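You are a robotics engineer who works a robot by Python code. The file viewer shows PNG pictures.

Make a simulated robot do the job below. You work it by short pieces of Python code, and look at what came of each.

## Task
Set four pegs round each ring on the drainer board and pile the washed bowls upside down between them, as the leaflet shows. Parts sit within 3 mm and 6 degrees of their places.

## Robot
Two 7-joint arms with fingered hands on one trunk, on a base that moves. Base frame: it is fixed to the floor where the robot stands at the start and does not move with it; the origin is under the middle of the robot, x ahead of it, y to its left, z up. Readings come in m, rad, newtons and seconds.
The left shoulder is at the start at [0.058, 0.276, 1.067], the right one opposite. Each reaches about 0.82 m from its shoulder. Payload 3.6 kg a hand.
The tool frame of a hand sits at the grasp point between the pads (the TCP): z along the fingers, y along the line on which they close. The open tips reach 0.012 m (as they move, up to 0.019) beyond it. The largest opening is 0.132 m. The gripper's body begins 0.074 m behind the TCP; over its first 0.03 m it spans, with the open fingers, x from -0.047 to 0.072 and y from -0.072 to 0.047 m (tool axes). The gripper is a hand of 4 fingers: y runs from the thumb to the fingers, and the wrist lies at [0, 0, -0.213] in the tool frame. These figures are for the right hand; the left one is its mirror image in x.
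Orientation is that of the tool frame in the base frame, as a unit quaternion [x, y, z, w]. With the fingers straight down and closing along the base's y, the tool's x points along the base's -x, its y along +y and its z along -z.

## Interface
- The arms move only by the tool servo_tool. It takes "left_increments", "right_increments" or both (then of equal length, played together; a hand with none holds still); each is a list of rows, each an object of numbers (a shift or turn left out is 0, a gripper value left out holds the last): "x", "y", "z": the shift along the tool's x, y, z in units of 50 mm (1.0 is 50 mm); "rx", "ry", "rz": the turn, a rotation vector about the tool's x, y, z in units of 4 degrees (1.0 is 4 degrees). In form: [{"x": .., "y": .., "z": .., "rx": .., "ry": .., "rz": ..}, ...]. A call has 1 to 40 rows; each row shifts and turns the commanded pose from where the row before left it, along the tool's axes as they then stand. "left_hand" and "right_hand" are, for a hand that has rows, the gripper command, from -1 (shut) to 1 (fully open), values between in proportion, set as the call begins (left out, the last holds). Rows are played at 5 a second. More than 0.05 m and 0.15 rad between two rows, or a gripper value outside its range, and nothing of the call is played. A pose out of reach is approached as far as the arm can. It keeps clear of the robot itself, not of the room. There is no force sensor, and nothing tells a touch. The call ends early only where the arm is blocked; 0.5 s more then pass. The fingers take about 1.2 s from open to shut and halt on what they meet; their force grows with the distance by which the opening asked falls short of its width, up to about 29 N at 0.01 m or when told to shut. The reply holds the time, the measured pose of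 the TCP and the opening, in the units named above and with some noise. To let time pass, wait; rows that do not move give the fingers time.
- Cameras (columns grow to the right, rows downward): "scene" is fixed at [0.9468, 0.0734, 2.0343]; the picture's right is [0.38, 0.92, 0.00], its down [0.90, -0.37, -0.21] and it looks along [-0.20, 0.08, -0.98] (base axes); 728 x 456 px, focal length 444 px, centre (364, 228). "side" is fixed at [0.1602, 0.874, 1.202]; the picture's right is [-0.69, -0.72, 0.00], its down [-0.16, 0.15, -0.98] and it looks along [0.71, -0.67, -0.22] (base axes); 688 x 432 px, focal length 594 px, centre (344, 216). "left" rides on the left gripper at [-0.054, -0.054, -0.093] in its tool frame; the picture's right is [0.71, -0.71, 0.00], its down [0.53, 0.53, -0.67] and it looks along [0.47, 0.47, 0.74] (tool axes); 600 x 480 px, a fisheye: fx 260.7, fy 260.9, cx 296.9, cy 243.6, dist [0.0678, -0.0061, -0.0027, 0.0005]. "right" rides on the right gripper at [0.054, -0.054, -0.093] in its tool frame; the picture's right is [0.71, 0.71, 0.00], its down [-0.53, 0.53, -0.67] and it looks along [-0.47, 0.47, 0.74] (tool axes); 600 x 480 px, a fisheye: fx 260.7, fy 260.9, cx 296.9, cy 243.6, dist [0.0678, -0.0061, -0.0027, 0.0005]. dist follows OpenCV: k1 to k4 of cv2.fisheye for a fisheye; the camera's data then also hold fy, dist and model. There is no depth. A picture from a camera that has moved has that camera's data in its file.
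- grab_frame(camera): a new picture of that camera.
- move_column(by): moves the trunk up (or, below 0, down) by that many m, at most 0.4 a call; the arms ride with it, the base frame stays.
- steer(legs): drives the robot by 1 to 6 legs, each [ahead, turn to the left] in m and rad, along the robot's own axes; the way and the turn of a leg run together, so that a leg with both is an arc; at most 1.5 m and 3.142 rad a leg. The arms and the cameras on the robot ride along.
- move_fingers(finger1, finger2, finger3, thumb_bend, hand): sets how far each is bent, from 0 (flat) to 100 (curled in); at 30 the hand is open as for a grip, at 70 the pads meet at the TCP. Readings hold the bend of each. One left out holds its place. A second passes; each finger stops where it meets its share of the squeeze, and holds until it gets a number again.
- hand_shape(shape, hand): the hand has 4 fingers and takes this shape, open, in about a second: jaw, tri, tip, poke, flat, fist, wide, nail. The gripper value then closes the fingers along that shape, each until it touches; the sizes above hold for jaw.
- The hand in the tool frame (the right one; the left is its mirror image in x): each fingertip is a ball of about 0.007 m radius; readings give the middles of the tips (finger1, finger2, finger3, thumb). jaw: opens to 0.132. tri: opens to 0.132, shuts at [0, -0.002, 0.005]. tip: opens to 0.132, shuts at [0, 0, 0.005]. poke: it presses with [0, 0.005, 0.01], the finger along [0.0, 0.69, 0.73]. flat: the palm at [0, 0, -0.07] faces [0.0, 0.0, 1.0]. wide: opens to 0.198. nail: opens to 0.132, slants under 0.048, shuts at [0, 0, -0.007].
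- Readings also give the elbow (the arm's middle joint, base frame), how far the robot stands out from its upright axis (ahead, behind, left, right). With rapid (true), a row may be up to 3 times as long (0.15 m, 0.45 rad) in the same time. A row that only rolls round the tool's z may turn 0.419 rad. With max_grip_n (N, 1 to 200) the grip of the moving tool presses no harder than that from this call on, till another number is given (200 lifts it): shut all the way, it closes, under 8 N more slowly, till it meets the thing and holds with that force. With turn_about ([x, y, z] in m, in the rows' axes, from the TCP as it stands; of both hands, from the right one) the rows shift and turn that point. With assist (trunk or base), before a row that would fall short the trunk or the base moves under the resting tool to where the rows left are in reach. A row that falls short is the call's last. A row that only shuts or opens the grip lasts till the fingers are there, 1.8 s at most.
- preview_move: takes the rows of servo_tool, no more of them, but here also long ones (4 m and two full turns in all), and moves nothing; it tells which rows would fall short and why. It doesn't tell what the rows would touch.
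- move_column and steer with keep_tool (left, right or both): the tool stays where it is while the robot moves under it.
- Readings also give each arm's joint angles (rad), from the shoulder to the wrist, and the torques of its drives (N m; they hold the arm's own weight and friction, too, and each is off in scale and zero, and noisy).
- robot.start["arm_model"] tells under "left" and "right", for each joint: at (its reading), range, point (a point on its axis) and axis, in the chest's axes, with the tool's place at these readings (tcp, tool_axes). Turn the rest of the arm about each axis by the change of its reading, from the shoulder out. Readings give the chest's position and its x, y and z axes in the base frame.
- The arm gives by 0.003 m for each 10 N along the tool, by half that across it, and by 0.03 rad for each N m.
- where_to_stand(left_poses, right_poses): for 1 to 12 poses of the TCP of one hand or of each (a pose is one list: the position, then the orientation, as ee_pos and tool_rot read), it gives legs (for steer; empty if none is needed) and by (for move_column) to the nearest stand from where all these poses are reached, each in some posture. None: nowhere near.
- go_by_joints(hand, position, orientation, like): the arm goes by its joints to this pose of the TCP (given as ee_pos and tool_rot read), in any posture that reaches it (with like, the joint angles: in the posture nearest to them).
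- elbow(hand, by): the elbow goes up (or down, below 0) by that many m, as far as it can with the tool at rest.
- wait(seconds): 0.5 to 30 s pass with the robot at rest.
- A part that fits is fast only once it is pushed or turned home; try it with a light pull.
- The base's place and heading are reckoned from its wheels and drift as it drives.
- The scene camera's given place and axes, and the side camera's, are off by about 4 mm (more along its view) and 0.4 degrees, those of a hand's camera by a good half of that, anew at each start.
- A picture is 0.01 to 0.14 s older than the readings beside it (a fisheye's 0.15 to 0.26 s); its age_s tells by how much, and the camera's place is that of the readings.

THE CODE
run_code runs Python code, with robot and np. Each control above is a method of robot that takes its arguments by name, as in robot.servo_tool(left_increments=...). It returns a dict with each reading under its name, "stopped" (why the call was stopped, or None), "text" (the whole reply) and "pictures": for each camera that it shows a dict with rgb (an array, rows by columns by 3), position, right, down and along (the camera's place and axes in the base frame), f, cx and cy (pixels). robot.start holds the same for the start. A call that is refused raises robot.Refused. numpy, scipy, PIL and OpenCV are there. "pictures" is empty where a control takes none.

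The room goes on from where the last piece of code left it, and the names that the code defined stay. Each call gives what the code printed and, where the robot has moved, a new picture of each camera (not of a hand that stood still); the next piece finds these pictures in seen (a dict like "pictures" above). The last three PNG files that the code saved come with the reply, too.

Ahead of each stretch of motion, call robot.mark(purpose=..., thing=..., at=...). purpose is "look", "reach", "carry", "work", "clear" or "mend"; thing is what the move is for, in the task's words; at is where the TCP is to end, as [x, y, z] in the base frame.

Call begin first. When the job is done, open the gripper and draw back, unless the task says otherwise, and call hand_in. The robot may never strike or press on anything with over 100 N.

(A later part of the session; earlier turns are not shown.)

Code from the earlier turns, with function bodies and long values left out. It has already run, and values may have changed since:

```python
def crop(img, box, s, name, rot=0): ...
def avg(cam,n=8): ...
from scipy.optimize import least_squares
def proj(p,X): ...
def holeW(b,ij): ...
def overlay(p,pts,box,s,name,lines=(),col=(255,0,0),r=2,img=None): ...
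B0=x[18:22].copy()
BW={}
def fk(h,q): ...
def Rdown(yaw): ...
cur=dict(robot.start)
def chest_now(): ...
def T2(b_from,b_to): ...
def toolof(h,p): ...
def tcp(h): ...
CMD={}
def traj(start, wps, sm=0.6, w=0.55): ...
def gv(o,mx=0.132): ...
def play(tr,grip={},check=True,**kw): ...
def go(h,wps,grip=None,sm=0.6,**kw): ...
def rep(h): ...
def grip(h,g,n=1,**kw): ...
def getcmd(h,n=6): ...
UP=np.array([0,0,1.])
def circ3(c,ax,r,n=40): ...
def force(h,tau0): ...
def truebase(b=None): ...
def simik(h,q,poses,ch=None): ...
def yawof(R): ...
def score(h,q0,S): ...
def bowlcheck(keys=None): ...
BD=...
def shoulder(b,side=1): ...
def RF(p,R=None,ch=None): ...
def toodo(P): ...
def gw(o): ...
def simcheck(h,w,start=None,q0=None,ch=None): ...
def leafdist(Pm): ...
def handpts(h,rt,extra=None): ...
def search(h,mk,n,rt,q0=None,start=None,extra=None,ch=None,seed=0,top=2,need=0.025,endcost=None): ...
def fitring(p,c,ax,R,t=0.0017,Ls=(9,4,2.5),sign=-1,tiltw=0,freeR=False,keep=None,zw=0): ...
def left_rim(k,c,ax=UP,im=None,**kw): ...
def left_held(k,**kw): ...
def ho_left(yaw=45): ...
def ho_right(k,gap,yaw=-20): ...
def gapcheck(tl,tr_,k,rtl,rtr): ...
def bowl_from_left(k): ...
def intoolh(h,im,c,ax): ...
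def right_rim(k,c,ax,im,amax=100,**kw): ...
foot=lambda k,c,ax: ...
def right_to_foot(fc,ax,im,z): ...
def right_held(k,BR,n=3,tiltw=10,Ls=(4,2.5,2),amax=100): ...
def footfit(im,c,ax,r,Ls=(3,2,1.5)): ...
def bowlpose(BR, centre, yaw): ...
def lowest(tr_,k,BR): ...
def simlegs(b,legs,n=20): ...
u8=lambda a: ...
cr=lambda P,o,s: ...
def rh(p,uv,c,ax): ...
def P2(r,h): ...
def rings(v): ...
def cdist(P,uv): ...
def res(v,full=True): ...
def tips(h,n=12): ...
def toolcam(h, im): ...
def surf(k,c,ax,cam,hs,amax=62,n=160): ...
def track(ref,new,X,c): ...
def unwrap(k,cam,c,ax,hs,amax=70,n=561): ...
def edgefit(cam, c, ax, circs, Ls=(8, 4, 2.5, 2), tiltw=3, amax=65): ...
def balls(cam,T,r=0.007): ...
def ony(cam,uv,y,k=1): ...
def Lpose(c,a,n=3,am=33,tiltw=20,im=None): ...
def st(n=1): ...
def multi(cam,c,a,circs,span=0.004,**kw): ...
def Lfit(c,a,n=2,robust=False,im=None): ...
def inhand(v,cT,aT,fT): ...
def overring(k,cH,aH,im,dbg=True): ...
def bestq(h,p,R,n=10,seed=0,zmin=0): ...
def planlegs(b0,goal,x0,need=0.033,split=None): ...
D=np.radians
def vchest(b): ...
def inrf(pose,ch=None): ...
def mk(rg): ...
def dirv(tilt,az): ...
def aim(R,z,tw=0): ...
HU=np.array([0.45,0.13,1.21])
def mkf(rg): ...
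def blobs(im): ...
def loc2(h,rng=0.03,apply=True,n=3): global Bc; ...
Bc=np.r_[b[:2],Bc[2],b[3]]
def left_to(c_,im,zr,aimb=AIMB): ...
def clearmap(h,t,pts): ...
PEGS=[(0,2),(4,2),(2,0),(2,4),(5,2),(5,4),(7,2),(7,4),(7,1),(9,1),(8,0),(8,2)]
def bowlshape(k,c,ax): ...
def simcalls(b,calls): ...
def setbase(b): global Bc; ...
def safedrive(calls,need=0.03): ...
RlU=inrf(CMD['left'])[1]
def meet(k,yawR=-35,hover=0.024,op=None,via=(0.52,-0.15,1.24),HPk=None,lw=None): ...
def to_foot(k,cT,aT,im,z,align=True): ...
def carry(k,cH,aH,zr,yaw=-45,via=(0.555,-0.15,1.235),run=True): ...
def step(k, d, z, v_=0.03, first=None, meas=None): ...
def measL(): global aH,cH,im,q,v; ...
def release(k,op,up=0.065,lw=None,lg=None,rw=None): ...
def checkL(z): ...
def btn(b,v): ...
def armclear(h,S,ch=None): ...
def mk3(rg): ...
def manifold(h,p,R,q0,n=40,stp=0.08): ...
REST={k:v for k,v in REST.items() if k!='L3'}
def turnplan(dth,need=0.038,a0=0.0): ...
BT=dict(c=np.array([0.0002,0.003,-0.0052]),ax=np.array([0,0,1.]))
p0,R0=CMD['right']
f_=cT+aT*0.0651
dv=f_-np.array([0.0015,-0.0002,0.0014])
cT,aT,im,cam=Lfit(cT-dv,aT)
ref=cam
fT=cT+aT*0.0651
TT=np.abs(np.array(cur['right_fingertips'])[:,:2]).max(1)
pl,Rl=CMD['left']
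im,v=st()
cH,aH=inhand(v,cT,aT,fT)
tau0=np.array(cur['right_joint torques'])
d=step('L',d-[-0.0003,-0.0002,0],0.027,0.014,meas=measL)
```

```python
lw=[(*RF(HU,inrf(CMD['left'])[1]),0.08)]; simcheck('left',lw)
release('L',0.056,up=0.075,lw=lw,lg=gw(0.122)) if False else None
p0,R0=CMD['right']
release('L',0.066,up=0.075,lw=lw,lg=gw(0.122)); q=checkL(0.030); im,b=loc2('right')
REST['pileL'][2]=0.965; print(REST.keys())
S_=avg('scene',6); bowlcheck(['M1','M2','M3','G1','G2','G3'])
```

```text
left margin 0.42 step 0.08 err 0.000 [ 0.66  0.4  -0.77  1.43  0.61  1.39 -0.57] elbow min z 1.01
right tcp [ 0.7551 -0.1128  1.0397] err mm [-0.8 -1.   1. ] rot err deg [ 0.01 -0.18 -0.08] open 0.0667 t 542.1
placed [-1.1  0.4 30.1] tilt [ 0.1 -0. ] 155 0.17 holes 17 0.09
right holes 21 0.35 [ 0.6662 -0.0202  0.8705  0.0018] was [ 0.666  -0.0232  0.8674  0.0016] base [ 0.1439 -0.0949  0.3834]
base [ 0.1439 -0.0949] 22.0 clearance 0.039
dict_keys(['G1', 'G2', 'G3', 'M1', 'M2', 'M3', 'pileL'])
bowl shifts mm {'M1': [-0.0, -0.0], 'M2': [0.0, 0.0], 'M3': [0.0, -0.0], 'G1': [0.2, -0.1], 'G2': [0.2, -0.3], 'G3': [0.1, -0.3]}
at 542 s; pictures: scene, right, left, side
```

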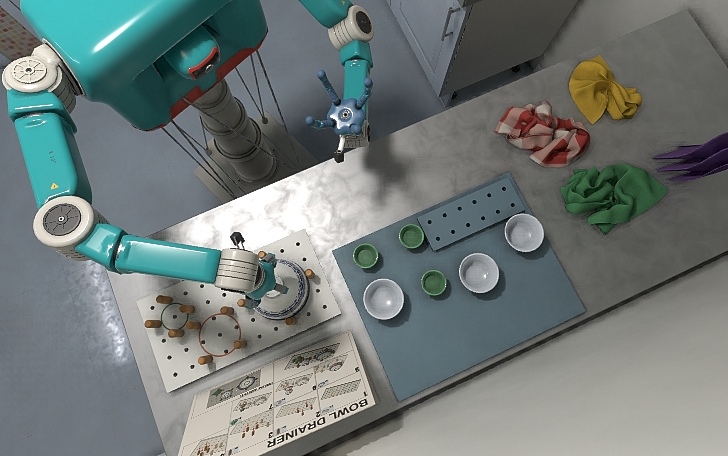

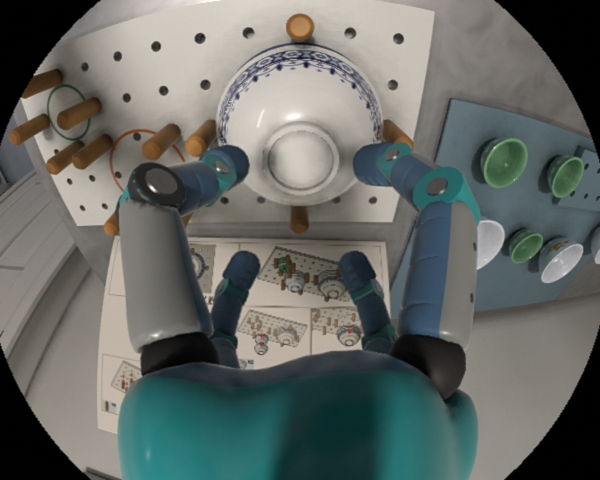

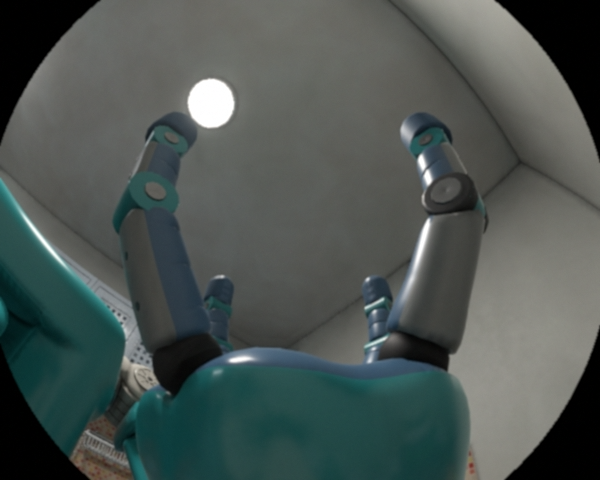

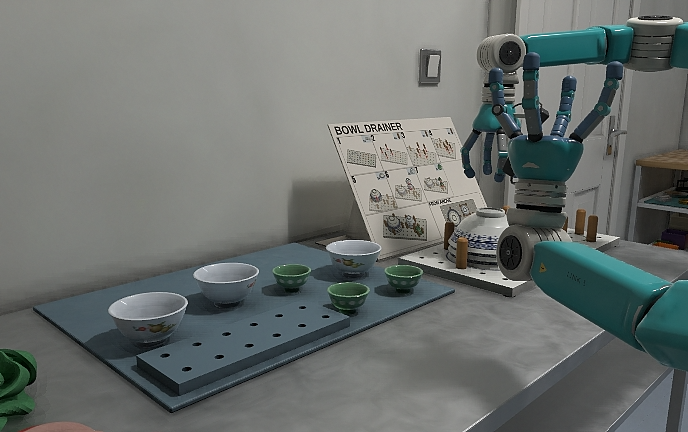

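```python
DPA=0.048
c=turnplan(D(-50)-truebase()[2],need=0.036); bP=simcalls(truebase(),[c]); print(np.linalg.norm(shoulder(bP,1)-BW['M1'][:2]))
c2=[[-0.075,D(-71)]]; bP=simcalls(truebase(),[c2]); print(np.linalg.norm(shoulder(bP,1)-BW['M1'][:2]))
chP=vchest(bP); startL=RF(*inrf(CMD['left']),ch=chP); qL=np.array(cur['left_joint angles'])
tM=toodo(BW['M1'][:3]); print(inrf((tM,np.eye(3)),chP)[0])
def mkdown(tM,ch,RU,yaws,zg=0.002):
    def mk(rg):
        pt_=inrf((tM,np.eye(3)),ch)[0]
        R3=aim(RU,dirv(rg.uniform(120,145),rg.uniform(-85,-30))); p3=np.array([rg.uniform(0.42,0.5),rg.uniform(0.26,0.36),rg.uniform(1.15,1.2)])
        p2=np.array([rg.uniform(0.45,0.58),rg.uniform(0.4,0.52),rg.uniform(1.05,1.12)]); R2=aim(R3,dirv(rg.uniform(60,90),rg.uniform(-70,-10)),rg.uniform(-20,20))
        Rg=aim(R2,dirv(0,0),rg.uniform(-50,50)); yw=rg.uniform(0,1)
        Rw=RF([0,0,0],Rg,ch)[1]
        return [(*RF(p3,R3,ch),0.25),(*RF(p2,R2,ch),0.25),(tM+[0,0,0.075]+RF([0.02,-0.02,0],None,ch)[0]-RF([0,0,0],None,ch)[0],Rw,0.25),(tM+[0,0,0.035],Rw,0.1),(tM+[0,0,zg],Rw,0.1)]
    return mk
o4=search('left',mkdown(tM,chP,inrf(CMD['left'])[1],None),40,0.07,q0=qL,start=startL,ch=chP,need=0.02,top=5)
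for o in o4[:5]: print(round(np.degrees(yawof(o[4][-1][1])),1) if abs(yawof(o[4][-1][1]))<3.2 else yawof(o[4][-1][1]),len(traj(startL,o[4][:-1])))
armclear('left',o4[0][5],chP); clearmap('left',traj(startL,o4[0][4][:-1]),handpts('left',0.068))
```

```text
[[-0.065, -72.0]] -> [ 0.127 -0.045] -50.0 min clear 0.037
0.5402948326596014
[[-0.075, -71.0]] -> [ 0.116 -0.043] -49.0 min clear 0.047
0.5539266702859857
[0.3707 0.7129 0.908 ]
[-0.85  0.62  0.14  0.05] [[0.66, -0.19, 1.18], [0.81, -0.17, 1.08], [0.89, 0.1, 0.98], [0.89, 0.12, 0.94], [0.89, 0.12, 0.91]] [ 0.97  1.52 -1.57  0.97 -1.07  1.09  0.35] elbow z 1.01
[-0.85  0.62  0.15  0.05] [[0.68, -0.17, 1.17], [0.78, -0.21, 1.11], [0.89, 0.1, 0.98], [0.89, 0.12, 0.94], [0.89, 0.12, 0.91]] [ 1.03  1.51 -1.68  0.97 -1.02  1.07  1.23] elbow z 1.01
[-0.83  0.62  0.12  0.06] [[0.62, -0.25, 1.17], [0.78, -0.14, 1.12], [0.89, 0.1, 0.98], [0.89, 0.12, 0.94], [0.89, 0.12, 0.91]] [ 0.9   1.51 -1.45  0.97 -1.14  1.12  0.39] elbow z 1.01
[-0.83  0.6   0.14  0.05] [[0.61, -0.19, 1.15], [0.77, -0.2, 1.08], [0.89, 0.1, 0.98], [0.89, 0.12, 0.94], [0.89, 0.12, 0.91]] [ 0.98  1.52 -1.59  0.97 -1.06  1.09  0.61] elbow z 1.0
[-0.83  0.44  0.12  0.05] [[0.63, -0.24, 1.17], [0.78, -0.14, 1.06], [0.89, 0.1, 0.98], [0.89, 0.12, 0.94], [0.89, 0.12, 0.91]] [ 0.93  1.51 -1.5   0.97 -1.11  1.11 -0.31] elbow z 1.01
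85.99520194174488 34
137.34099509315794 34
87.3267566920276 35
101.15206950515429 34
47.70807615081518 34
{'pileL': 0.006, 'pegs': 0.033}
{'G1': 0.045, 'G3': 0.051, 'M1': 0.037, 'pileL': 0.039, 'leaf': 0.055}
at 542 s; pictures: none, as the robot has not moved
```

```python
PGW=holeW(B0,np.array(PEGS))
def dmap(Wo,skip=()):
    W=T2(Bc,B0)(Wo); d=np.minimum(np.minimum(leafdist(W),1.2-W[:,0]),np.where(W[:,0]>0.42,W[:,2]-0.868,1))
    for k,(x,y,z,r_) in REST.items():
        if k in skip: continue
        d=np.minimum(d,np.hypot(np.clip(np.hypot(W[:,0]-x,W[:,1]-y)-r_,0,None),np.clip(W[:,2]-z,0,None)))
    for p in PGW: d=np.minimum(d,np.hypot(np.clip(np.hypot(W[:,0]-p[0],W[:,1]-p[1])-0.01,0,None),np.clip(W[:,2]-0.926,0,None)))
    return d
def armd(h,S,ch):
    cp,cR=ch; C=[]
    for q in S:
        P=fk(h,q[:7])[2]@cR.T+cp; C+=[P[3]*(1-s_)+P[5]*s_ for s_ in np.linspace(0,1,6)]
    return dmap(np.array(C)).min()-0.058
def search2(h,mk,n,pts,q0,start,ch,sl=slice(None),seed=0,top=3,need=0.03,skip=(),minx=None):
    rg=np.random.default_rng(seed); out=[]
    for k in range(n):
        w=mk(rg); t=traj(start,w,0.8); d=dmap(np.concatenate([p+pts@R.T for p,R in t[sl]]),skip).min()
        if d<need: continue
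        if minx is not None:
            Wm=T2(Bc,B0)(np.array([p for p,R in t])); up_=np.array([R[2,2] for p,R in t])
            if (Wm[up_<0.6,0]<minx).any(): continue
        S_=simik(h,q0,t,ch); m,s,e=score(h,q0,S_); da=armd(h,S_,ch)
        if e>1e-3 or da<need: continue
        out.append((-min(m,0.35)*5+max(s,0.15)*3+len(t)*0.03-min(d,0.05)*10-min(da,0.05)*20,m,s,d,w,S_,da,len(t)))
    out.sort(key=lambda o:o[0])
    for o in out[:top]: print(np.round(o[1:4],2),'arm %.3f'%o[6],o[7],[np.round(inrf(x_[:2],ch)[0],2).tolist() if x_[1] is not None else None for x_ in o[4]],o[5][-1,:7].round(2),'yaw',round(yawof(o[4][-1][1])))
    return out
REST['pileL'][3]=0.05
def mkdown(tM,ch,RU,zg=0.002,yaw=None):
    def mk(rg):
        R3=aim(RU,dirv(rg.uniform(115,145),rg.uniform(-85,-10))); p3=np.array([rg.uniform(0.4,0.54),rg.uniform(0.2,0.36),rg.uniform(1.15,1.25)])
        p2=np.array([rg.uniform(0.42,0.6),rg.uniform(0.36,0.55),rg.uniform(1.06,1.15)]); R2=aim(R3,dirv(rg.uniform(55,90),rg.uniform(-70,10)),rg.uniform(-20,20))
        Rw=RF([0,0,0],aim(R2,dirv(0,0),rg.uniform(-40,40)),ch)[1] if yaw is None else Rdown(D(yaw))
        return [(*RF(p3,R3,ch),0.25),(*RF(p2,R2,ch),0.25),(tM+[-0.015,-0.025,0.08],Rw,0.25),(tM+[0,0,0.035],Rw,0.1),(tM+[0,0,zg],Rw,0.1)]
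    return mk
o4=search2('left',mkdown(tM,chP,inrf(CMD['left'])[1]),50,handpts('left',0.068),qL,startL,chP,sl=slice(0,-8),top=5)
```

```text
[0.62 0.11 0.05] arm 0.054 36 [[0.5, 0.23, 1.24], [0.52, 0.42, 1.1], [0.38, 0.69, 0.99], [0.37, 0.71, 0.94], [0.37, 0.71, 0.91]] [ 0.97  1.52 -1.57  0.97 -1.08  1.09  0.16] yaw 75
[0.62 0.15 0.06] arm 0.066 37 [[0.53, 0.28, 1.24], [0.5, 0.5, 1.1], [0.38, 0.69, 0.99], [0.37, 0.71, 0.94], [0.37, 0.71, 0.91]] [ 0.87  1.51 -1.4   0.96 -1.16  1.13  1.14] yaw 130
[0.49 0.2  0.07] arm 0.065 37 [[0.41, 0.31, 1.21], [0.57, 0.46, 1.13], [0.38, 0.69, 0.99], [0.37, 0.71, 0.94], [0.37, 0.71, 0.91]] [ 0.98  1.51 -1.59  0.97 -1.06  1.09  1.78] yaw 168
[0.53 0.2  0.08] arm 0.067 38 [[0.47, 0.23, 1.23], [0.42, 0.43, 1.1], [0.38, 0.69, 0.99], [0.37, 0.71, 0.94], [0.37, 0.71, 0.91]] [ 0.52  1.42 -0.72  0.95 -1.51  1.32  1.35] yaw 139
[0.54 0.19 0.07] arm 0.052 39 [[0.49, 0.32, 1.16], [0.48, 0.46, 1.1], [0.38, 0.69, 0.99], [0.37, 0.71, 0.94], [0.37, 0.71, 0.91]] [ 0.86  1.51 -1.38  0.96 -1.17  1.14  1.56] yaw 154
at 542 s; pictures: none, as the robot has not moved
```

```python
downW=[inrf(x_[:2],chP) for x_ in o4[0][4][:2]]; yawM=75
robot.mark(purpose='reach',thing='first medium bowl',at=[float(x) for x in tM])
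safedrive([[[-0.068,D(-71)]]]); setbase(truebase()+[0,0,0.012]); CMD['left']=getcmd('left')
def reach(key,yaw,hov=0.035,W=None,op=None):
    tM=toodo(BW[key][:3]); Rw=Rdown(D(yaw))
    w=[(*RF(p,R),0.25) for p,R in (W or downW)]+[(tM+[-0.015,-0.025,0.08],Rw,0.25),(tM+[0,0,hov],Rw,0.1)]
    S1=simcheck('left',w+[(tM,None,0.1)]); t=traj(CMD['left'],w,0.8); da=armd('left',S1,chest_now()); dh=dmap(np.concatenate([p+handpts('left',BD[key[0]]['R']+0.017)@R.T for p,R in t[:-4]])).min()
    print('rows',len(t),'arm %.3f hand %.3f'%(da,dh)); assert da>0.03 and dh>0.025 and S1[:,7].max()<1e-3
    robot.mark(purpose='reach',thing={'M':'medium bowl','G':'green bowl'}[key[0]],at=[float(x) for x in tM])
    go('left',w,grip=op,sm=0.8); print(cur['left_joint angles'])
    im,c_,a_,e=left_rim(key[0],tM,tiltw=30,Ls=(22,12,5,2.5),sign=0); print('map error',((c_-tM)*1e3).round(1))
    overlay(im,e,(100,0,500,380),2.5,'r.png',r=1,lines=[proj(im,circ3(c_,a_,BD[key[0]]['R'],100))]); return im,c_,tM
im,c_,tM=reach('M1',yawM)
```

```text
expected [ 0.123  -0.0443 -0.8558] min clearance 0.041 odometry [ 0.1236 -0.0481 -0.8659]
left margin 0.62 step 0.11 err 0.000 [ 0.96  1.54 -1.57  1.02 -1.08  1.07  0.19] elbow min z 1.01
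rows 35 arm 0.053 hand 0.054
left tcp [0.8934 0.1168 0.9453] err mm [-0.6  1.7  2.4] rot err deg [0.07 0.08 0.07] open 0.1214 t 553.4
[0.99, 1.614, -1.508, 1.079, -1.134, 1.157, 0.22]
rim [0.8913 0.104  0.9011] in tool [12.9 -1.4 44.2] axis deg [ 1.3 -4.1] R 0.0507 81 0.44
map error [ -2.6 -11.1  -6.8]
at 553 s; pictures: scene, right, left, side, r.png
```

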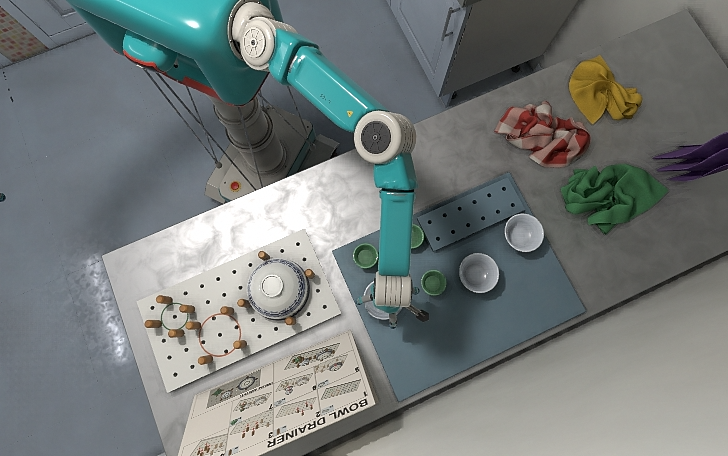

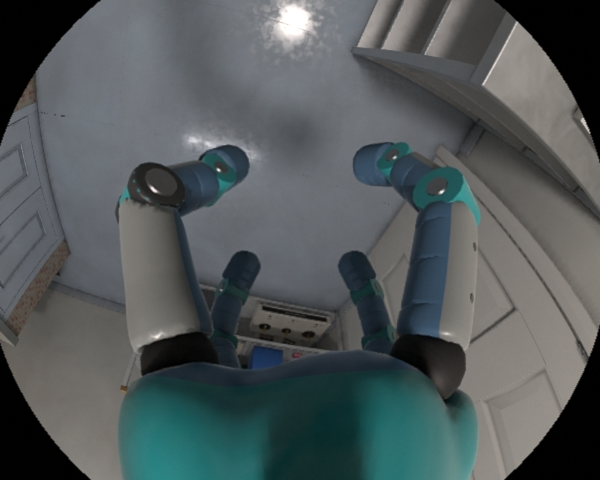

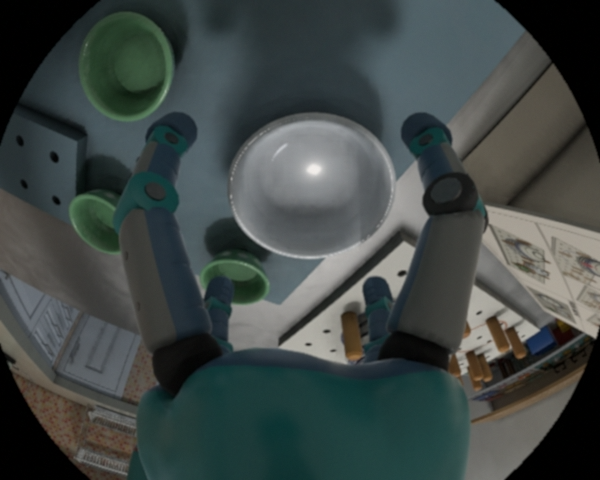

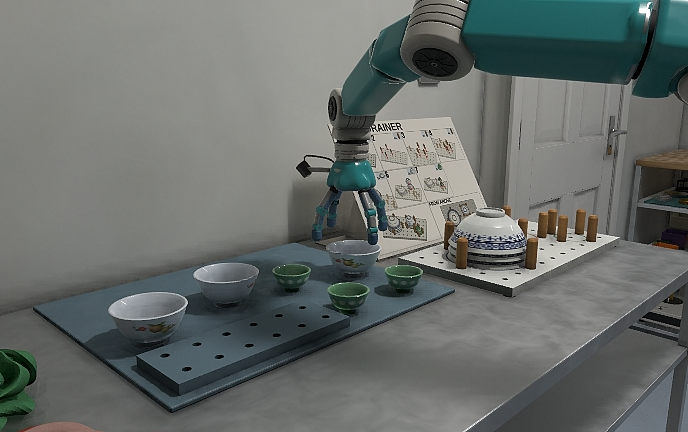

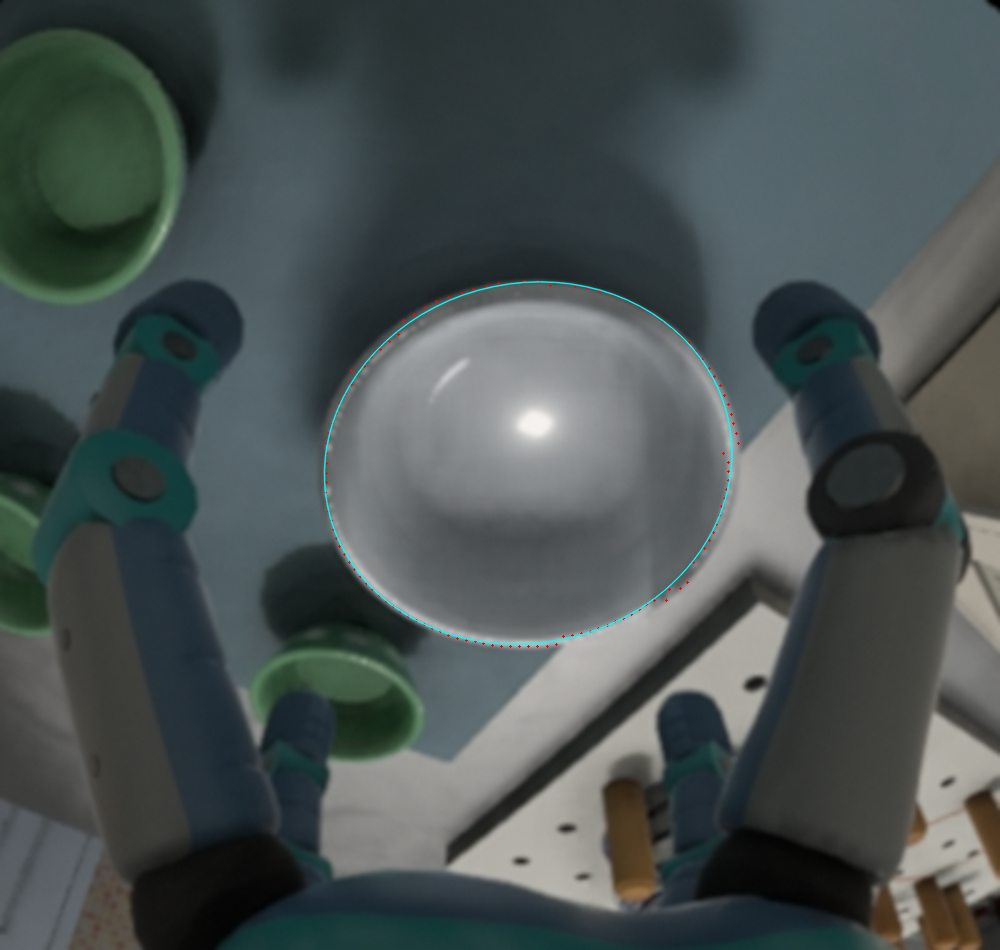

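```python
def level_rim(k,c,im,z,Ls=(8,4,2.5),zw=3000):
    c=np.r_[c[:2],z]; best=None
    for sg in(-1,0):
        o=fitring(im,c,UP,BD[k]['R'],Ls=Ls,sign=sg,tiltw=500,zw=zw)
        if best is None or o[4]>best[4]: best=o
    pt,Rt=toolof('left',im); print('rim',best[0],'in tool',(Rt.T@(best[0]-pt)*1e3).round(1),best[4],round(best[5],2)); return best[0],best[3]
c1,e=level_rim('M',c_,im,tM[2]-0.0008); c2,e2=level_rim('M',c1,im,tM[2]-0.0008,Ls=(3,2),zw=0)
g3=toodo(BW['G3'][:3])+(c1-tM)*[1,1,0]; level_rim('G',g3,im,g3[2],zw=0)
overlay(im,e2,(200,90,430,280),5,'r.png',r=1,lines=[proj(im,circ3(c2,UP,BD['M']['R'],100))]);
```

```text
rim [0.892  0.1053 0.9049] in tool [11.4 -1.7 40.4] 95 0.17
rim [0.892  0.1053 0.9049] in tool [11.4 -1.7 40.5] 97 0.17
rim [0.9088 0.2415 0.8882] in tool [-124.4   17.1   57.2] 113 0.17
at 553 s; pictures: r.png
```

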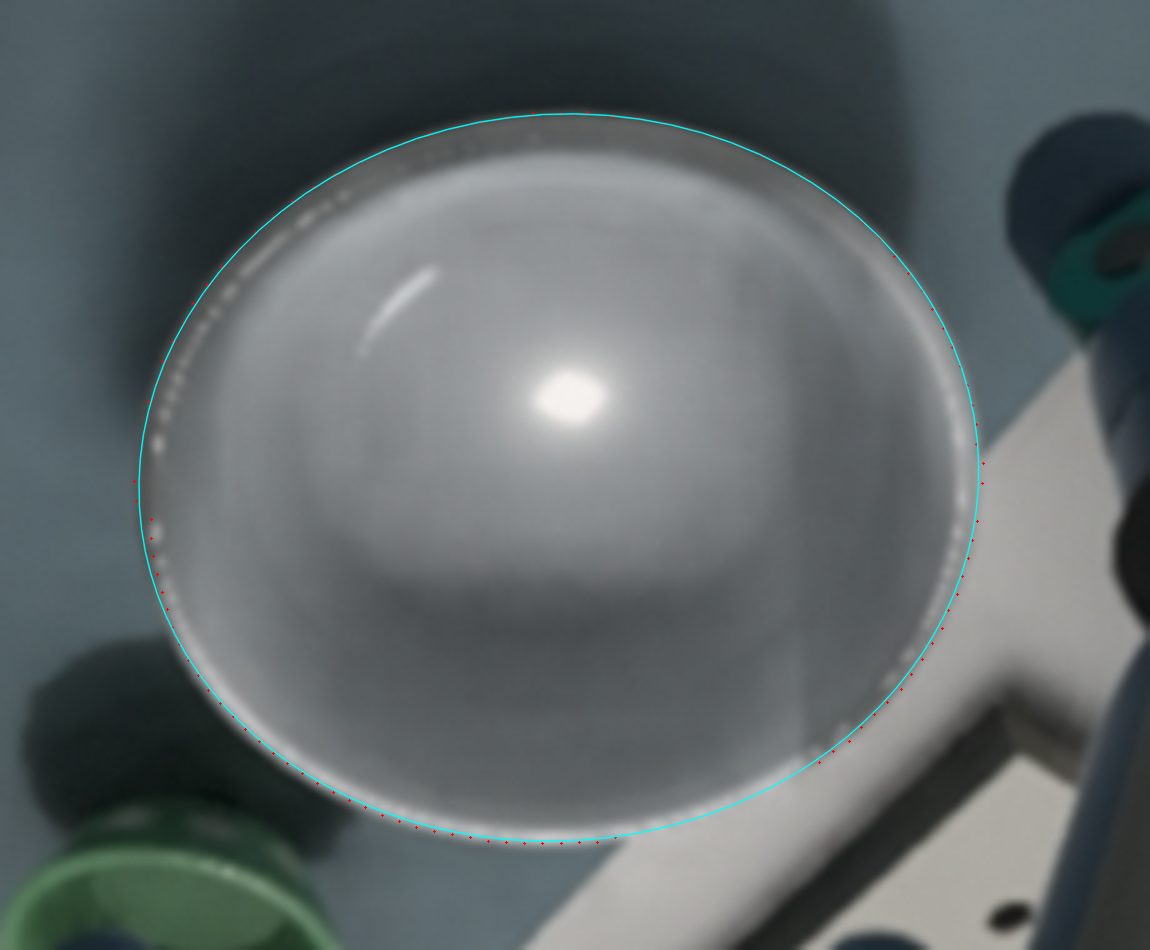

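```python
def fixheading(c,t):
    ch=chest_now()[0]; a=np.arctan2(*(c-ch)[1::-1])-np.arctan2(*(t-ch)[1::-1]); b=truebase(); r_=np.linalg.norm((t-ch)[:2])-np.linalg.norm((c-ch)[:2])
    u=(T2(Bc,B0)(t)[0][:2]-b[:2]); u/=np.linalg.norm(u); setbase(b+np.r_[u*r_,-a]); print('base',truebase())
fixheading(c2,tM)
def pick(k,c_,im,zr=-0.002,op=None):
    global BT
    pg_=left_to(c_,im,zr-0.0005,np.array([0.0017,0.002,0])); p0=CMD['left'][0]
    go('left',[(np.r_[pg_[:2],pg_[2]+0.02],None,0.06),(pg_,None,0.05)],grip=gw(op or 2*BD[k]['R']+0.016))
    im=avg('left',2); c_,e=level_rim(k,c_,im,c_[2],Ls=(4,2.5),zw=300)
    grip('left',gw(2*BD[k]['R']-0.03),n=6); print((np.array(cur['left_fingertips'])*1e3).round(1).tolist())
    im,c_,a_,e=left_rim(k,c_,tiltw=30,Ls=(4,2.5),sign=0); pt,Rt=toolof('left',im); BT=dict(c=Rt.T@(c_-pt),ax=Rt.T@a_)
    robot.mark(purpose='carry',thing={'M':'medium bowl','G':'green bowl'}[k],at=[float(x) for x in RF(HU)[0]])
    go('left',[(pg_+[0,0,0.003],None,0.01),(pg_+[0,0,0.014],None,0.03)],check=False)
    pt,Rt=tcp('left'); im,c_,a_,e=left_rim(k,pt+Rt@BT['c'],Rt@BT['ax'],tiltw=30,Ls=(4,2.5),sign=0); pt,Rt=toolof('left',im); BT=dict(c=Rt.T@(c_-pt),ax=Rt.T@a_)
    print((np.array(cur['left_fingertips'])*1e3).round(1).tolist())
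    overlay(im,e,(130,60,470,360),3,'r.png',r=1,lines=[proj(im,circ3(c_,a_,BD[k]['R'],100))])
pick('M',c2,im)
```

```text
base [ 0.1274 -0.0457 -0.8426]
left tcp [0.8931 0.1062 0.9017] err mm [-1.8  1.4  1.7] rot err deg [0.15 0.13 0.  ] open 0.1168 t 555.2
rim [0.8903 0.1063 0.9049] in tool [ 0.6  2.8 -3.2] 95 0.28
left tcp [0.8943 0.1039 0.9005] err mm [-0.7 -0.9  0.5] rot err deg [0.17 0.09 0.09] open 0.084 t 558.5
[[-49.6, 0.5, 5.1], [-0.1, 47.8, 4.6], [44.1, 0.9, 4.5], [-0.2, -48.6, 5.3]]
rim [0.8902 0.1038 0.9043] in tool [ 1.1  3.9 -3.8] axis deg [ 0.3 -0.8] R 0.0507 61 0.48
left tcp [0.8932 0.1043 0.9141] err mm [-1.7 -0.4  0.1] rot err deg [0.14 0.17 0.12] open 0.084 t 561.1
rim [0.8892 0.1039 0.9179] in tool [ 1.5  3.8 -3.8] axis deg [-0.4 -1.1] R 0.0507 58 0.61
[[-49.6, 0.5, 5.1], [-0.1, 47.8, 4.6], [44.1, 0.9, 4.5], [-0.2, -48.6, 5.3]]
at 561 s; pictures: scene, left, side, r.png
```

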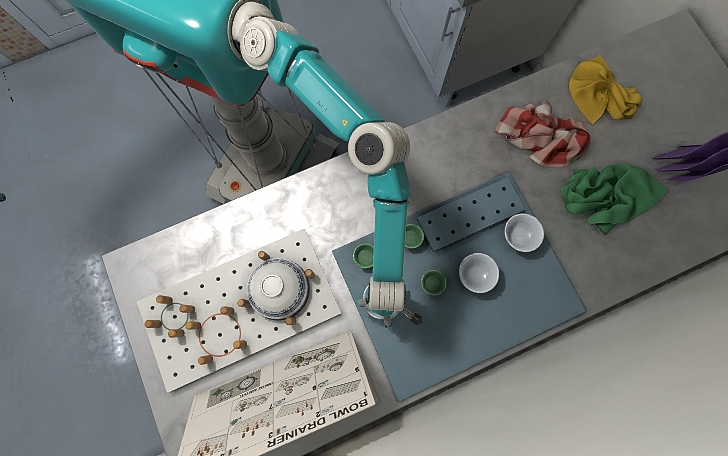

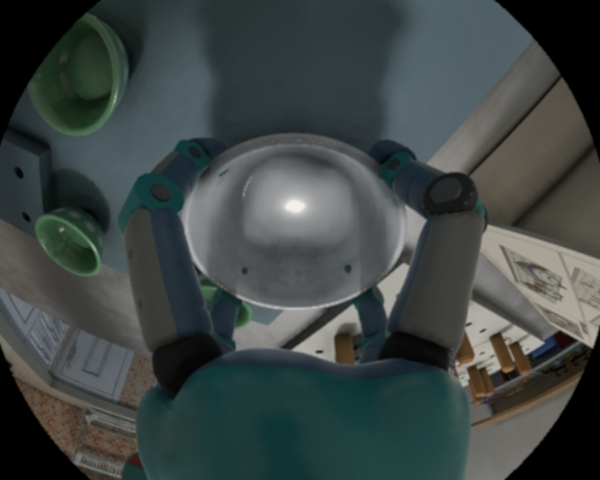

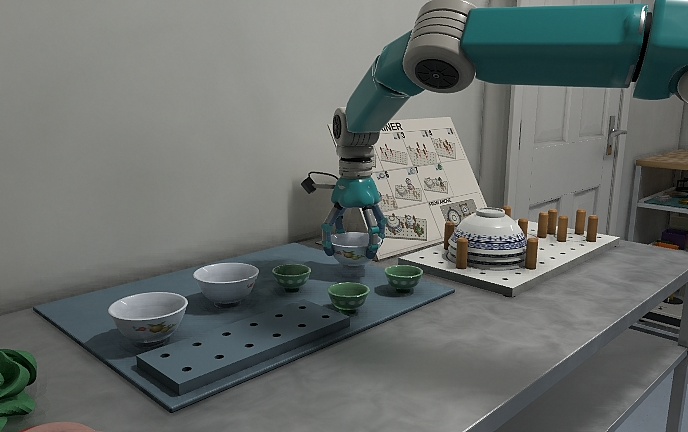

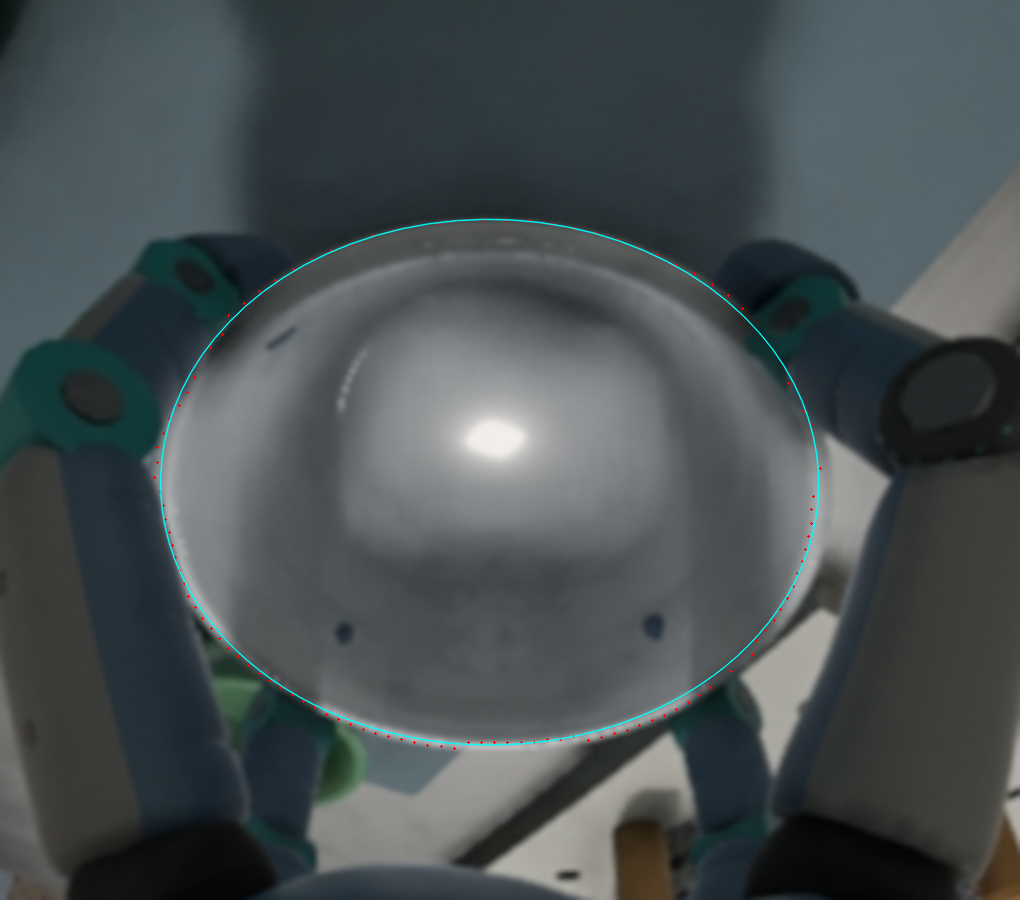

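```python
RUp=RlU
def flip(key,W=None,run=True):
    k=key[0]; p0,R0=CMD['left']; W=W or downW
    w=[(p0+[0,0,0.05],R0,0.12),(p0+[-0.015,-0.025,0.085],R0,0.2)]+[(*RF(p,R),0.25) for p,R in W[::-1]]+[(*RF(HU,RUp),0.2)]
    t=traj(CMD['left'],w,0.8); S1=simcheck('left',w); da=armd('left',S1,chest_now()); pts=np.r_[handpts('left',BD[k]['R']),bowlshape(k,BT['c'],np.array([0,0,1.]))]
    dh=dmap(np.concatenate([p+pts@R.T for p,R in t[5:]]),skip=(key,)).min(); Wm=T2(Bc,B0)(np.array([p for p,R in t])); up_=np.array([R[2,2] for p,R in t])
    print('rows',len(t),'arm %.3f hand %.3f'%(da,dh),'min x before it is past 125 deg %.2f'%Wm[up_<0.57,0].min()); assert da>0.03 and dh>0.025 and S1[:,7].max()<1e-3
    if run:
        go('left',w,sm=0.8); REST.pop(key,None); print(cur['left_joint angles'],(np.array(cur['left_fingertips'])*1e3).round(1).tolist())
        pt,Rt=tcp('left'); im,c_,a_,e=left_rim(k,pt+Rt@BT['c'],Rt@BT['ax'],tiltw=30,Ls=(4,2.5),sign=0)
flip('M1')
c=turnplan(D(22)-truebase()[2],need=0.036,a0=0.015); bP=simcalls(truebase(),[c]); print(np.linalg.norm(shoulder(bP,-1)-holeW(B0,np.array([[6,3]]))[0][:2]))
```

```text
left margin 0.61 step 0.11 err 0.000 [ 0.66  0.41 -0.78  1.43  0.62  1.4  -0.58] elbow min z 1.01
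rows 35 arm 0.049 hand 0.046 min x before it is past 125 deg 0.67
left tcp [ 0.4936 -0.3163  1.2098] err mm [-1.6 -2.  -0.2] rot err deg [ 0.25 -0.15 -0.02] open 0.0838 t 568.6
[0.656, 0.401, -0.766, 1.44, 0.606, 1.381, -0.576] [[-49.4, -0.2, 4.8], [-0.1, 47.8, 4.6], [44.1, 0.9, 4.5], [-0.2, -48.6, 5.3]]
rim [ 0.4946 -0.3126  1.2044] in tool [ 1.6  2.6 -5.9] axis deg [-0.2 -0.2] R 0.0507 73 0.45
[[-0.005, 70.3]] -> [ 0.144 -0.1  ] 22.0 min clear 0.037
0.5555447459117534
at 569 s; pictures: scene, left, side
```

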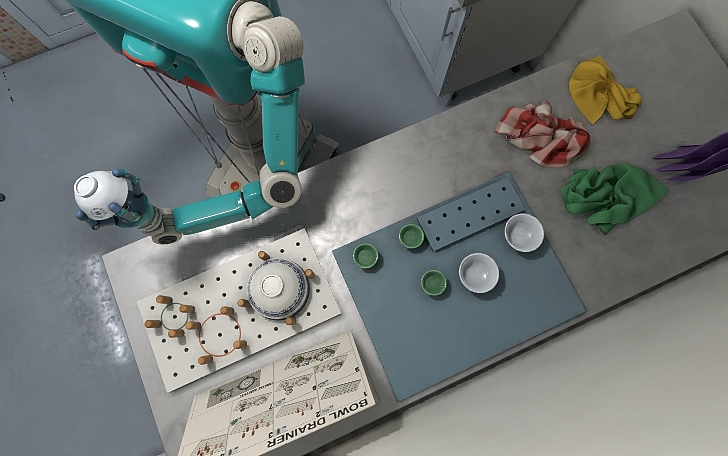

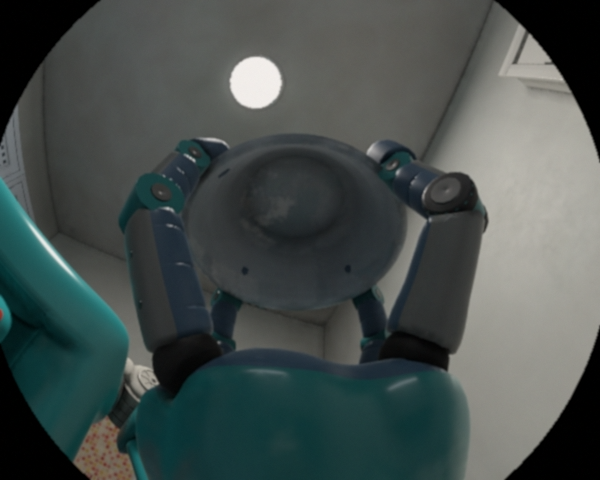

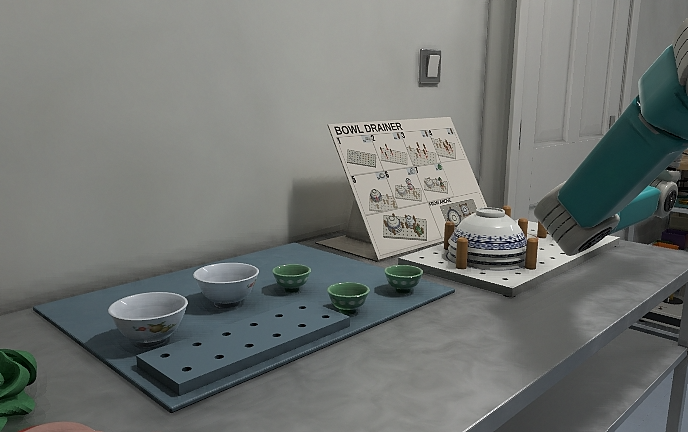

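```python
safedrive([[[-0.008,D(69)]]]); im_,b=loc2('right')
CMD['left']=getcmd('left'); CMD['right']=getcmd('right'); BT=dict(c=np.array([0.0015,0.003,-0.0045]),ax=np.array([0,0,1.]))
HP=np.array([0.475,0.045,1.165])
tl,tr,f=meet('M',via=(0.52,-0.15,1.23))
robot.mark(purpose='reach',thing="medium bowl's foot, to take it over",at=[float(x) for x in f])
play({'left':tl,'right':tr},{'right':gv(0.054)}); rep('left'); rep('right')
pl,Rl=tcp('left'); im=avg('right',6); cam=toolcam('right',im); pt,Rt=toolof('right',im); cT=Rt.T@(pl+Rl@BT['c']-pt); aT=Rt.T@Rl[:,2]; print(cT,aT)
overlay(cam,[],(200,60,400,280),5.5,'r.png',r=1,lines=[proj(cam,circ3(cT+aT*h,aT,r_,100)) for r_,h in [(0.0507,0),(0.02,0.0513)]]);
D_=avg('side',8); crop(D_['rgb'],(470,30,600,160),8,'d.png')
```

```text
expected [ 0.1394 -0.0988  0.362 ] min clearance 0.038 odometry [ 0.1403 -0.0969  0.3774]
right holes 18 0.37 [ 0.6651 -0.0312  0.8711 -0.0168] was [ 0.6629 -0.0339  0.8674 -0.0218] base [ 0.1378 -0.0971  0.3724]
base [ 0.1378 -0.0971] 21.3 clearance 0.047
left margin 0.42 step 0.08 err 0.000 [ 0.79  0.12 -0.83  0.97  0.54  1.58 -0.57] elbow min z 1.01
right margin 0.33 step 0.08 err 0.000 [ 1.97  0.41 -1.27  1.06  1.99 -1.62  0.49] elbow min z 1.28
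[0.261 0.248 0.221 0.194 0.179 0.145 0.121 0.097 0.069 0.046 0.041 0.038 0.037 0.035 0.031 0.03 ]
left tcp [0.556  0.0979 1.1646] err mm [-2.9 -0.5 -0.4] rot err deg [-0.17 -0.07  0.08] open 0.0834 t 576.4
right tcp [0.5601 0.0866 1.2358] err mm [ 0.5 -1.3  0.7] rot err deg [-0.26 -0.01 -0.01] open 0.0541 t 576.4
[ 0.0032 -0.0011  0.0767] [-0.0002 -0.0017 -1.    ]
at 576 s; pictures: scene, right, left, side, r.png, d.png
```

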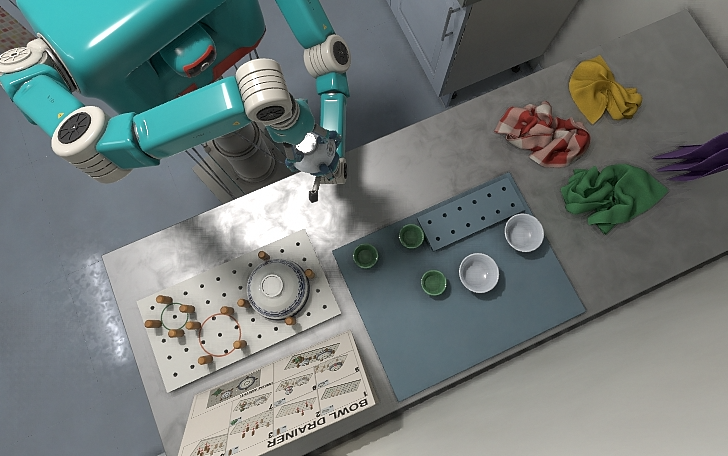

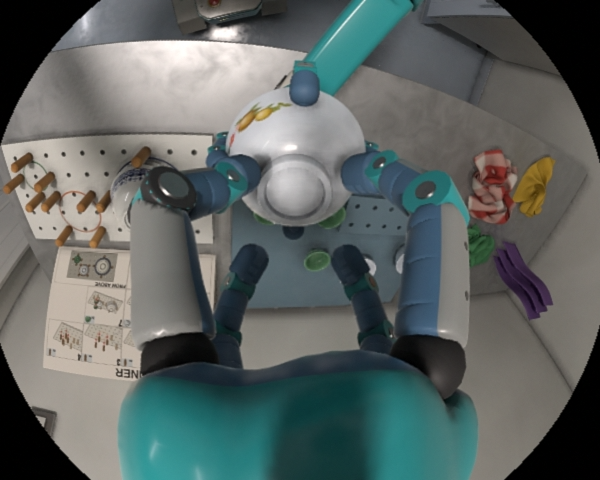

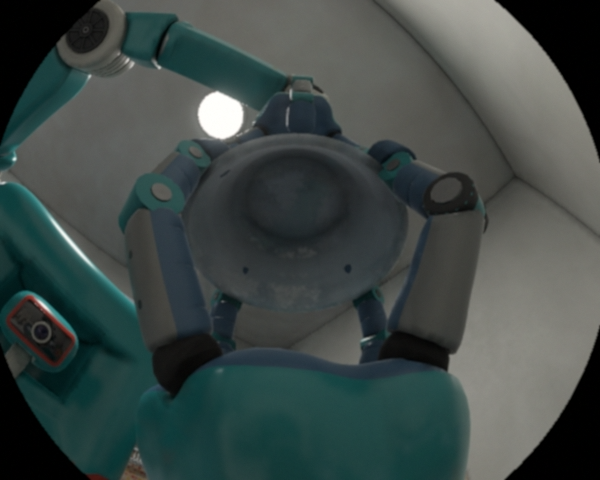

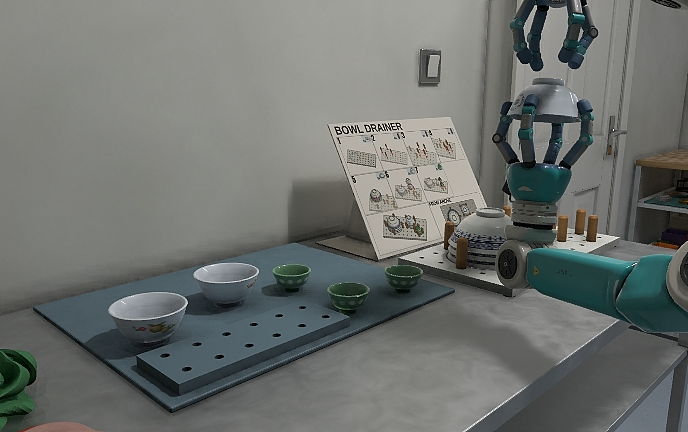

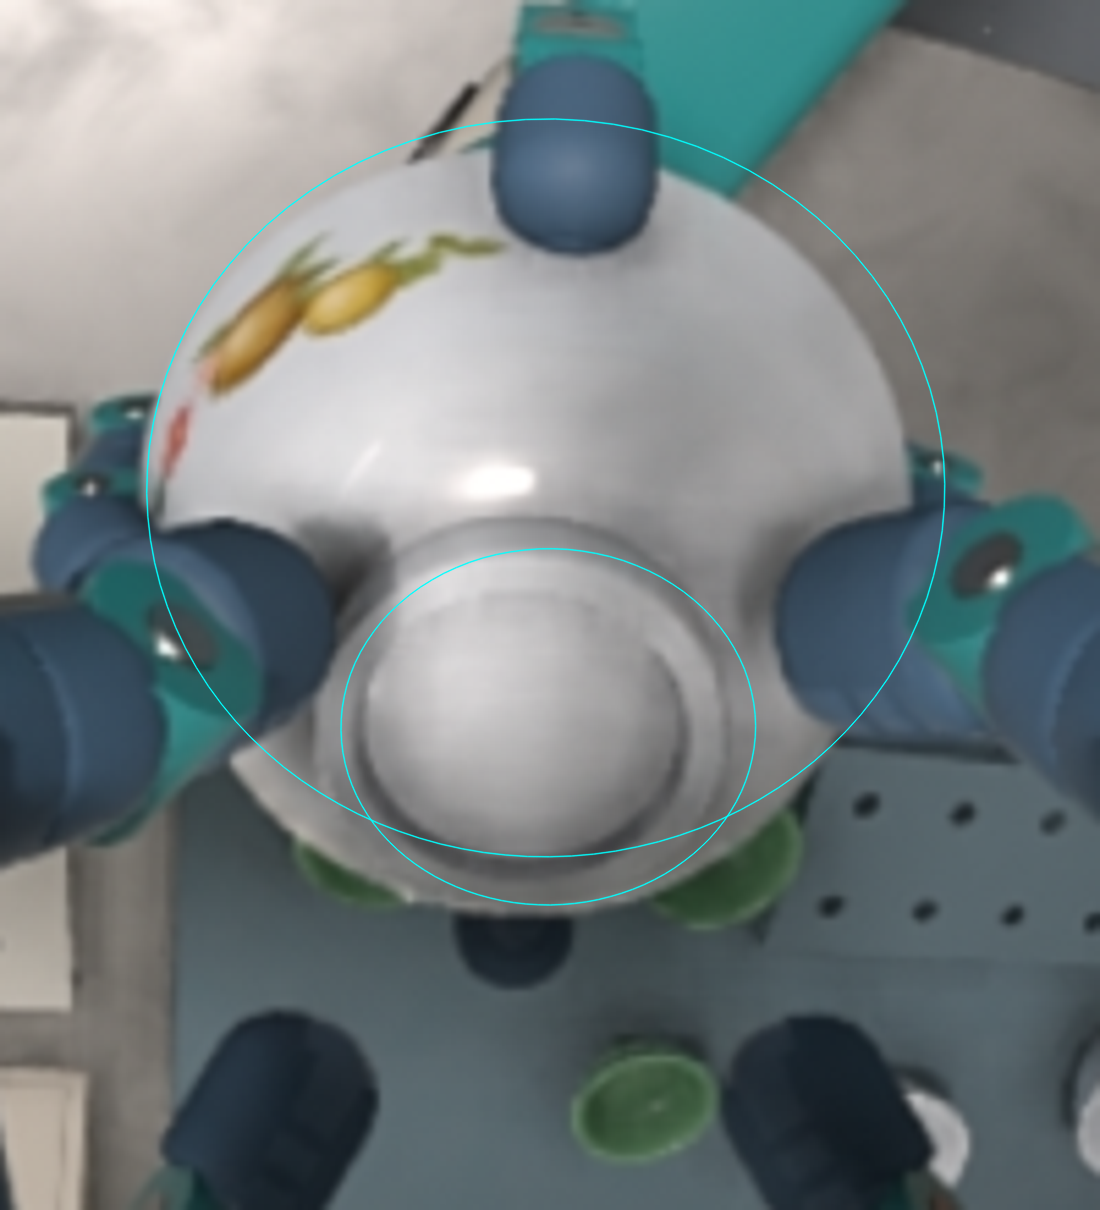

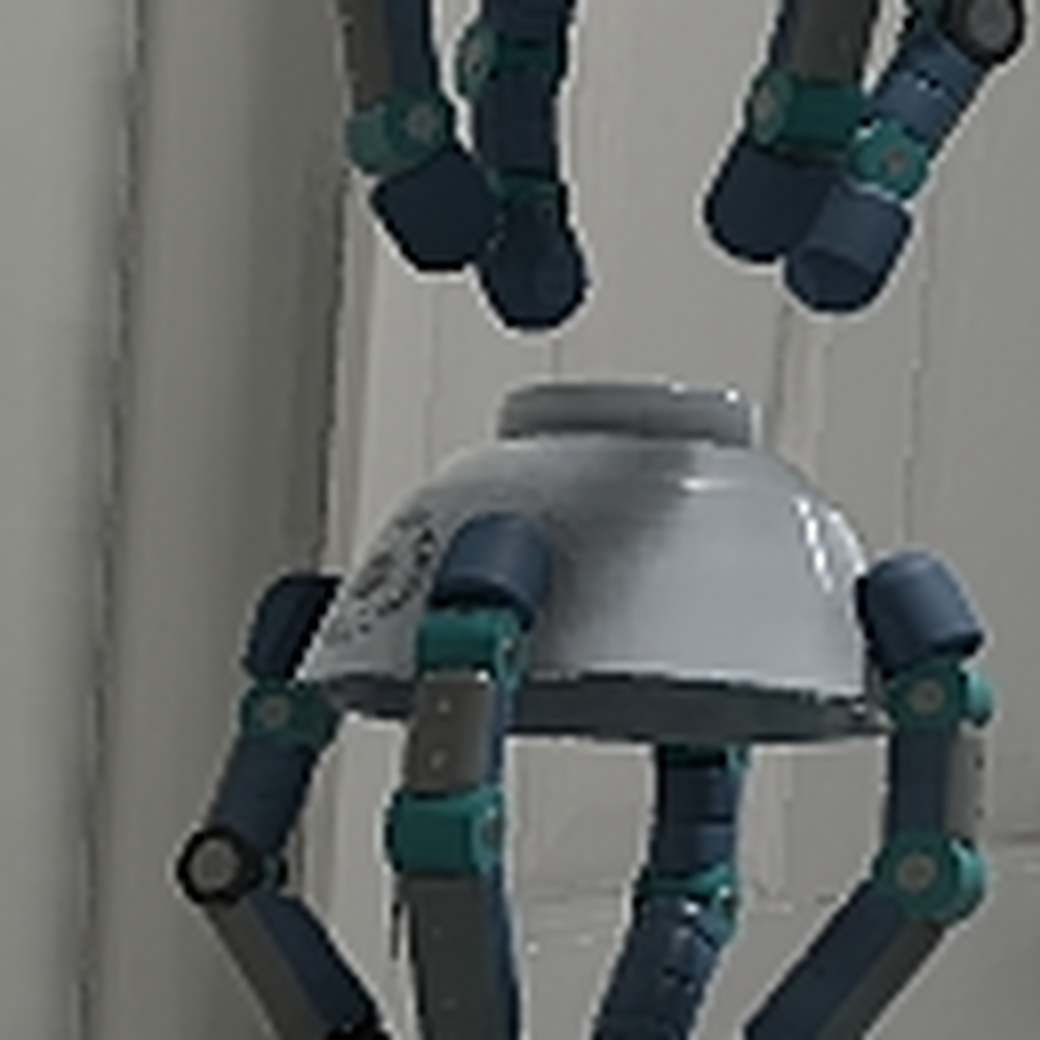

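```python
oM={'rim':[(480,150),(400,166),(320,201),(250,252),(195,320),(160,400),(143,470),(680,175),(740,200),(810,258),(870,340),(903,430),(912,490)],
    'fb':[(525,516),(450,528),(395,560),(600,528),(670,570),(715,635)],
    'fo':[(520,549),(440,565),(375,605),(325,690),(315,745),(600,565),(670,610),(722,690),(728,750)],
    'fi':[(520,592),(450,605),(395,648),(362,710),(358,760),(385,820),(450,865),(525,878),(600,858),(660,815),(688,750),(680,690),(645,635),(585,600)]}
OM={k:cr(v,(200,60),5.5) for k,v in oM.items()}
def ringsM(v):
    ax=np.array([v[3],v[4],-1]); ax/=np.linalg.norm(ax); c=v[:3]
    return ax,{'rim':(c,0.0507),'fb':(c+ax*v[5],v[6]),'fo':(c+ax*v[7],v[6]),'fi':(c+ax*v[7],v[8])}
def resM(v):
    ax,Rg=ringsM(v); return np.r_[np.concatenate([cdist(P,proj(cam,circ3(Rg[k][0],ax,Rg[k][1],400)[:-1])) for k,P in OM.items()]),(v[3:5]-aT[:2])/0.012,(v[7]-0.0513)/0.0008]
s=least_squares(resM,np.r_[cT,0,0,0.0427,0.0203,0.0513,0.016],x_scale=[.001]*3+[.02]*2+[.001]*4,loss='soft_l1',f_scale=0.5); vM=s.x; print((vM*1e3).round(1),np.sqrt(np.mean(s.fun**2)))
aM,RgM=ringsM(vM); print('foot',(RgM['fo'][0]*1e3).round(1))
overlay(cam,[],(200,60,400,280),5.5,'r.png',r=1,lines=[proj(cam,circ3(c,aM,r_,100)) for c,r_ in RgM.values()]);
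```

```text
[-1.2 -0.2 82.3  0.2 -3.  42.3 20.9 51.3 16.8] 0.35781079296254686
foot [-1.2 -0.3 31. ]
at 576 s; pictures: r.png
```

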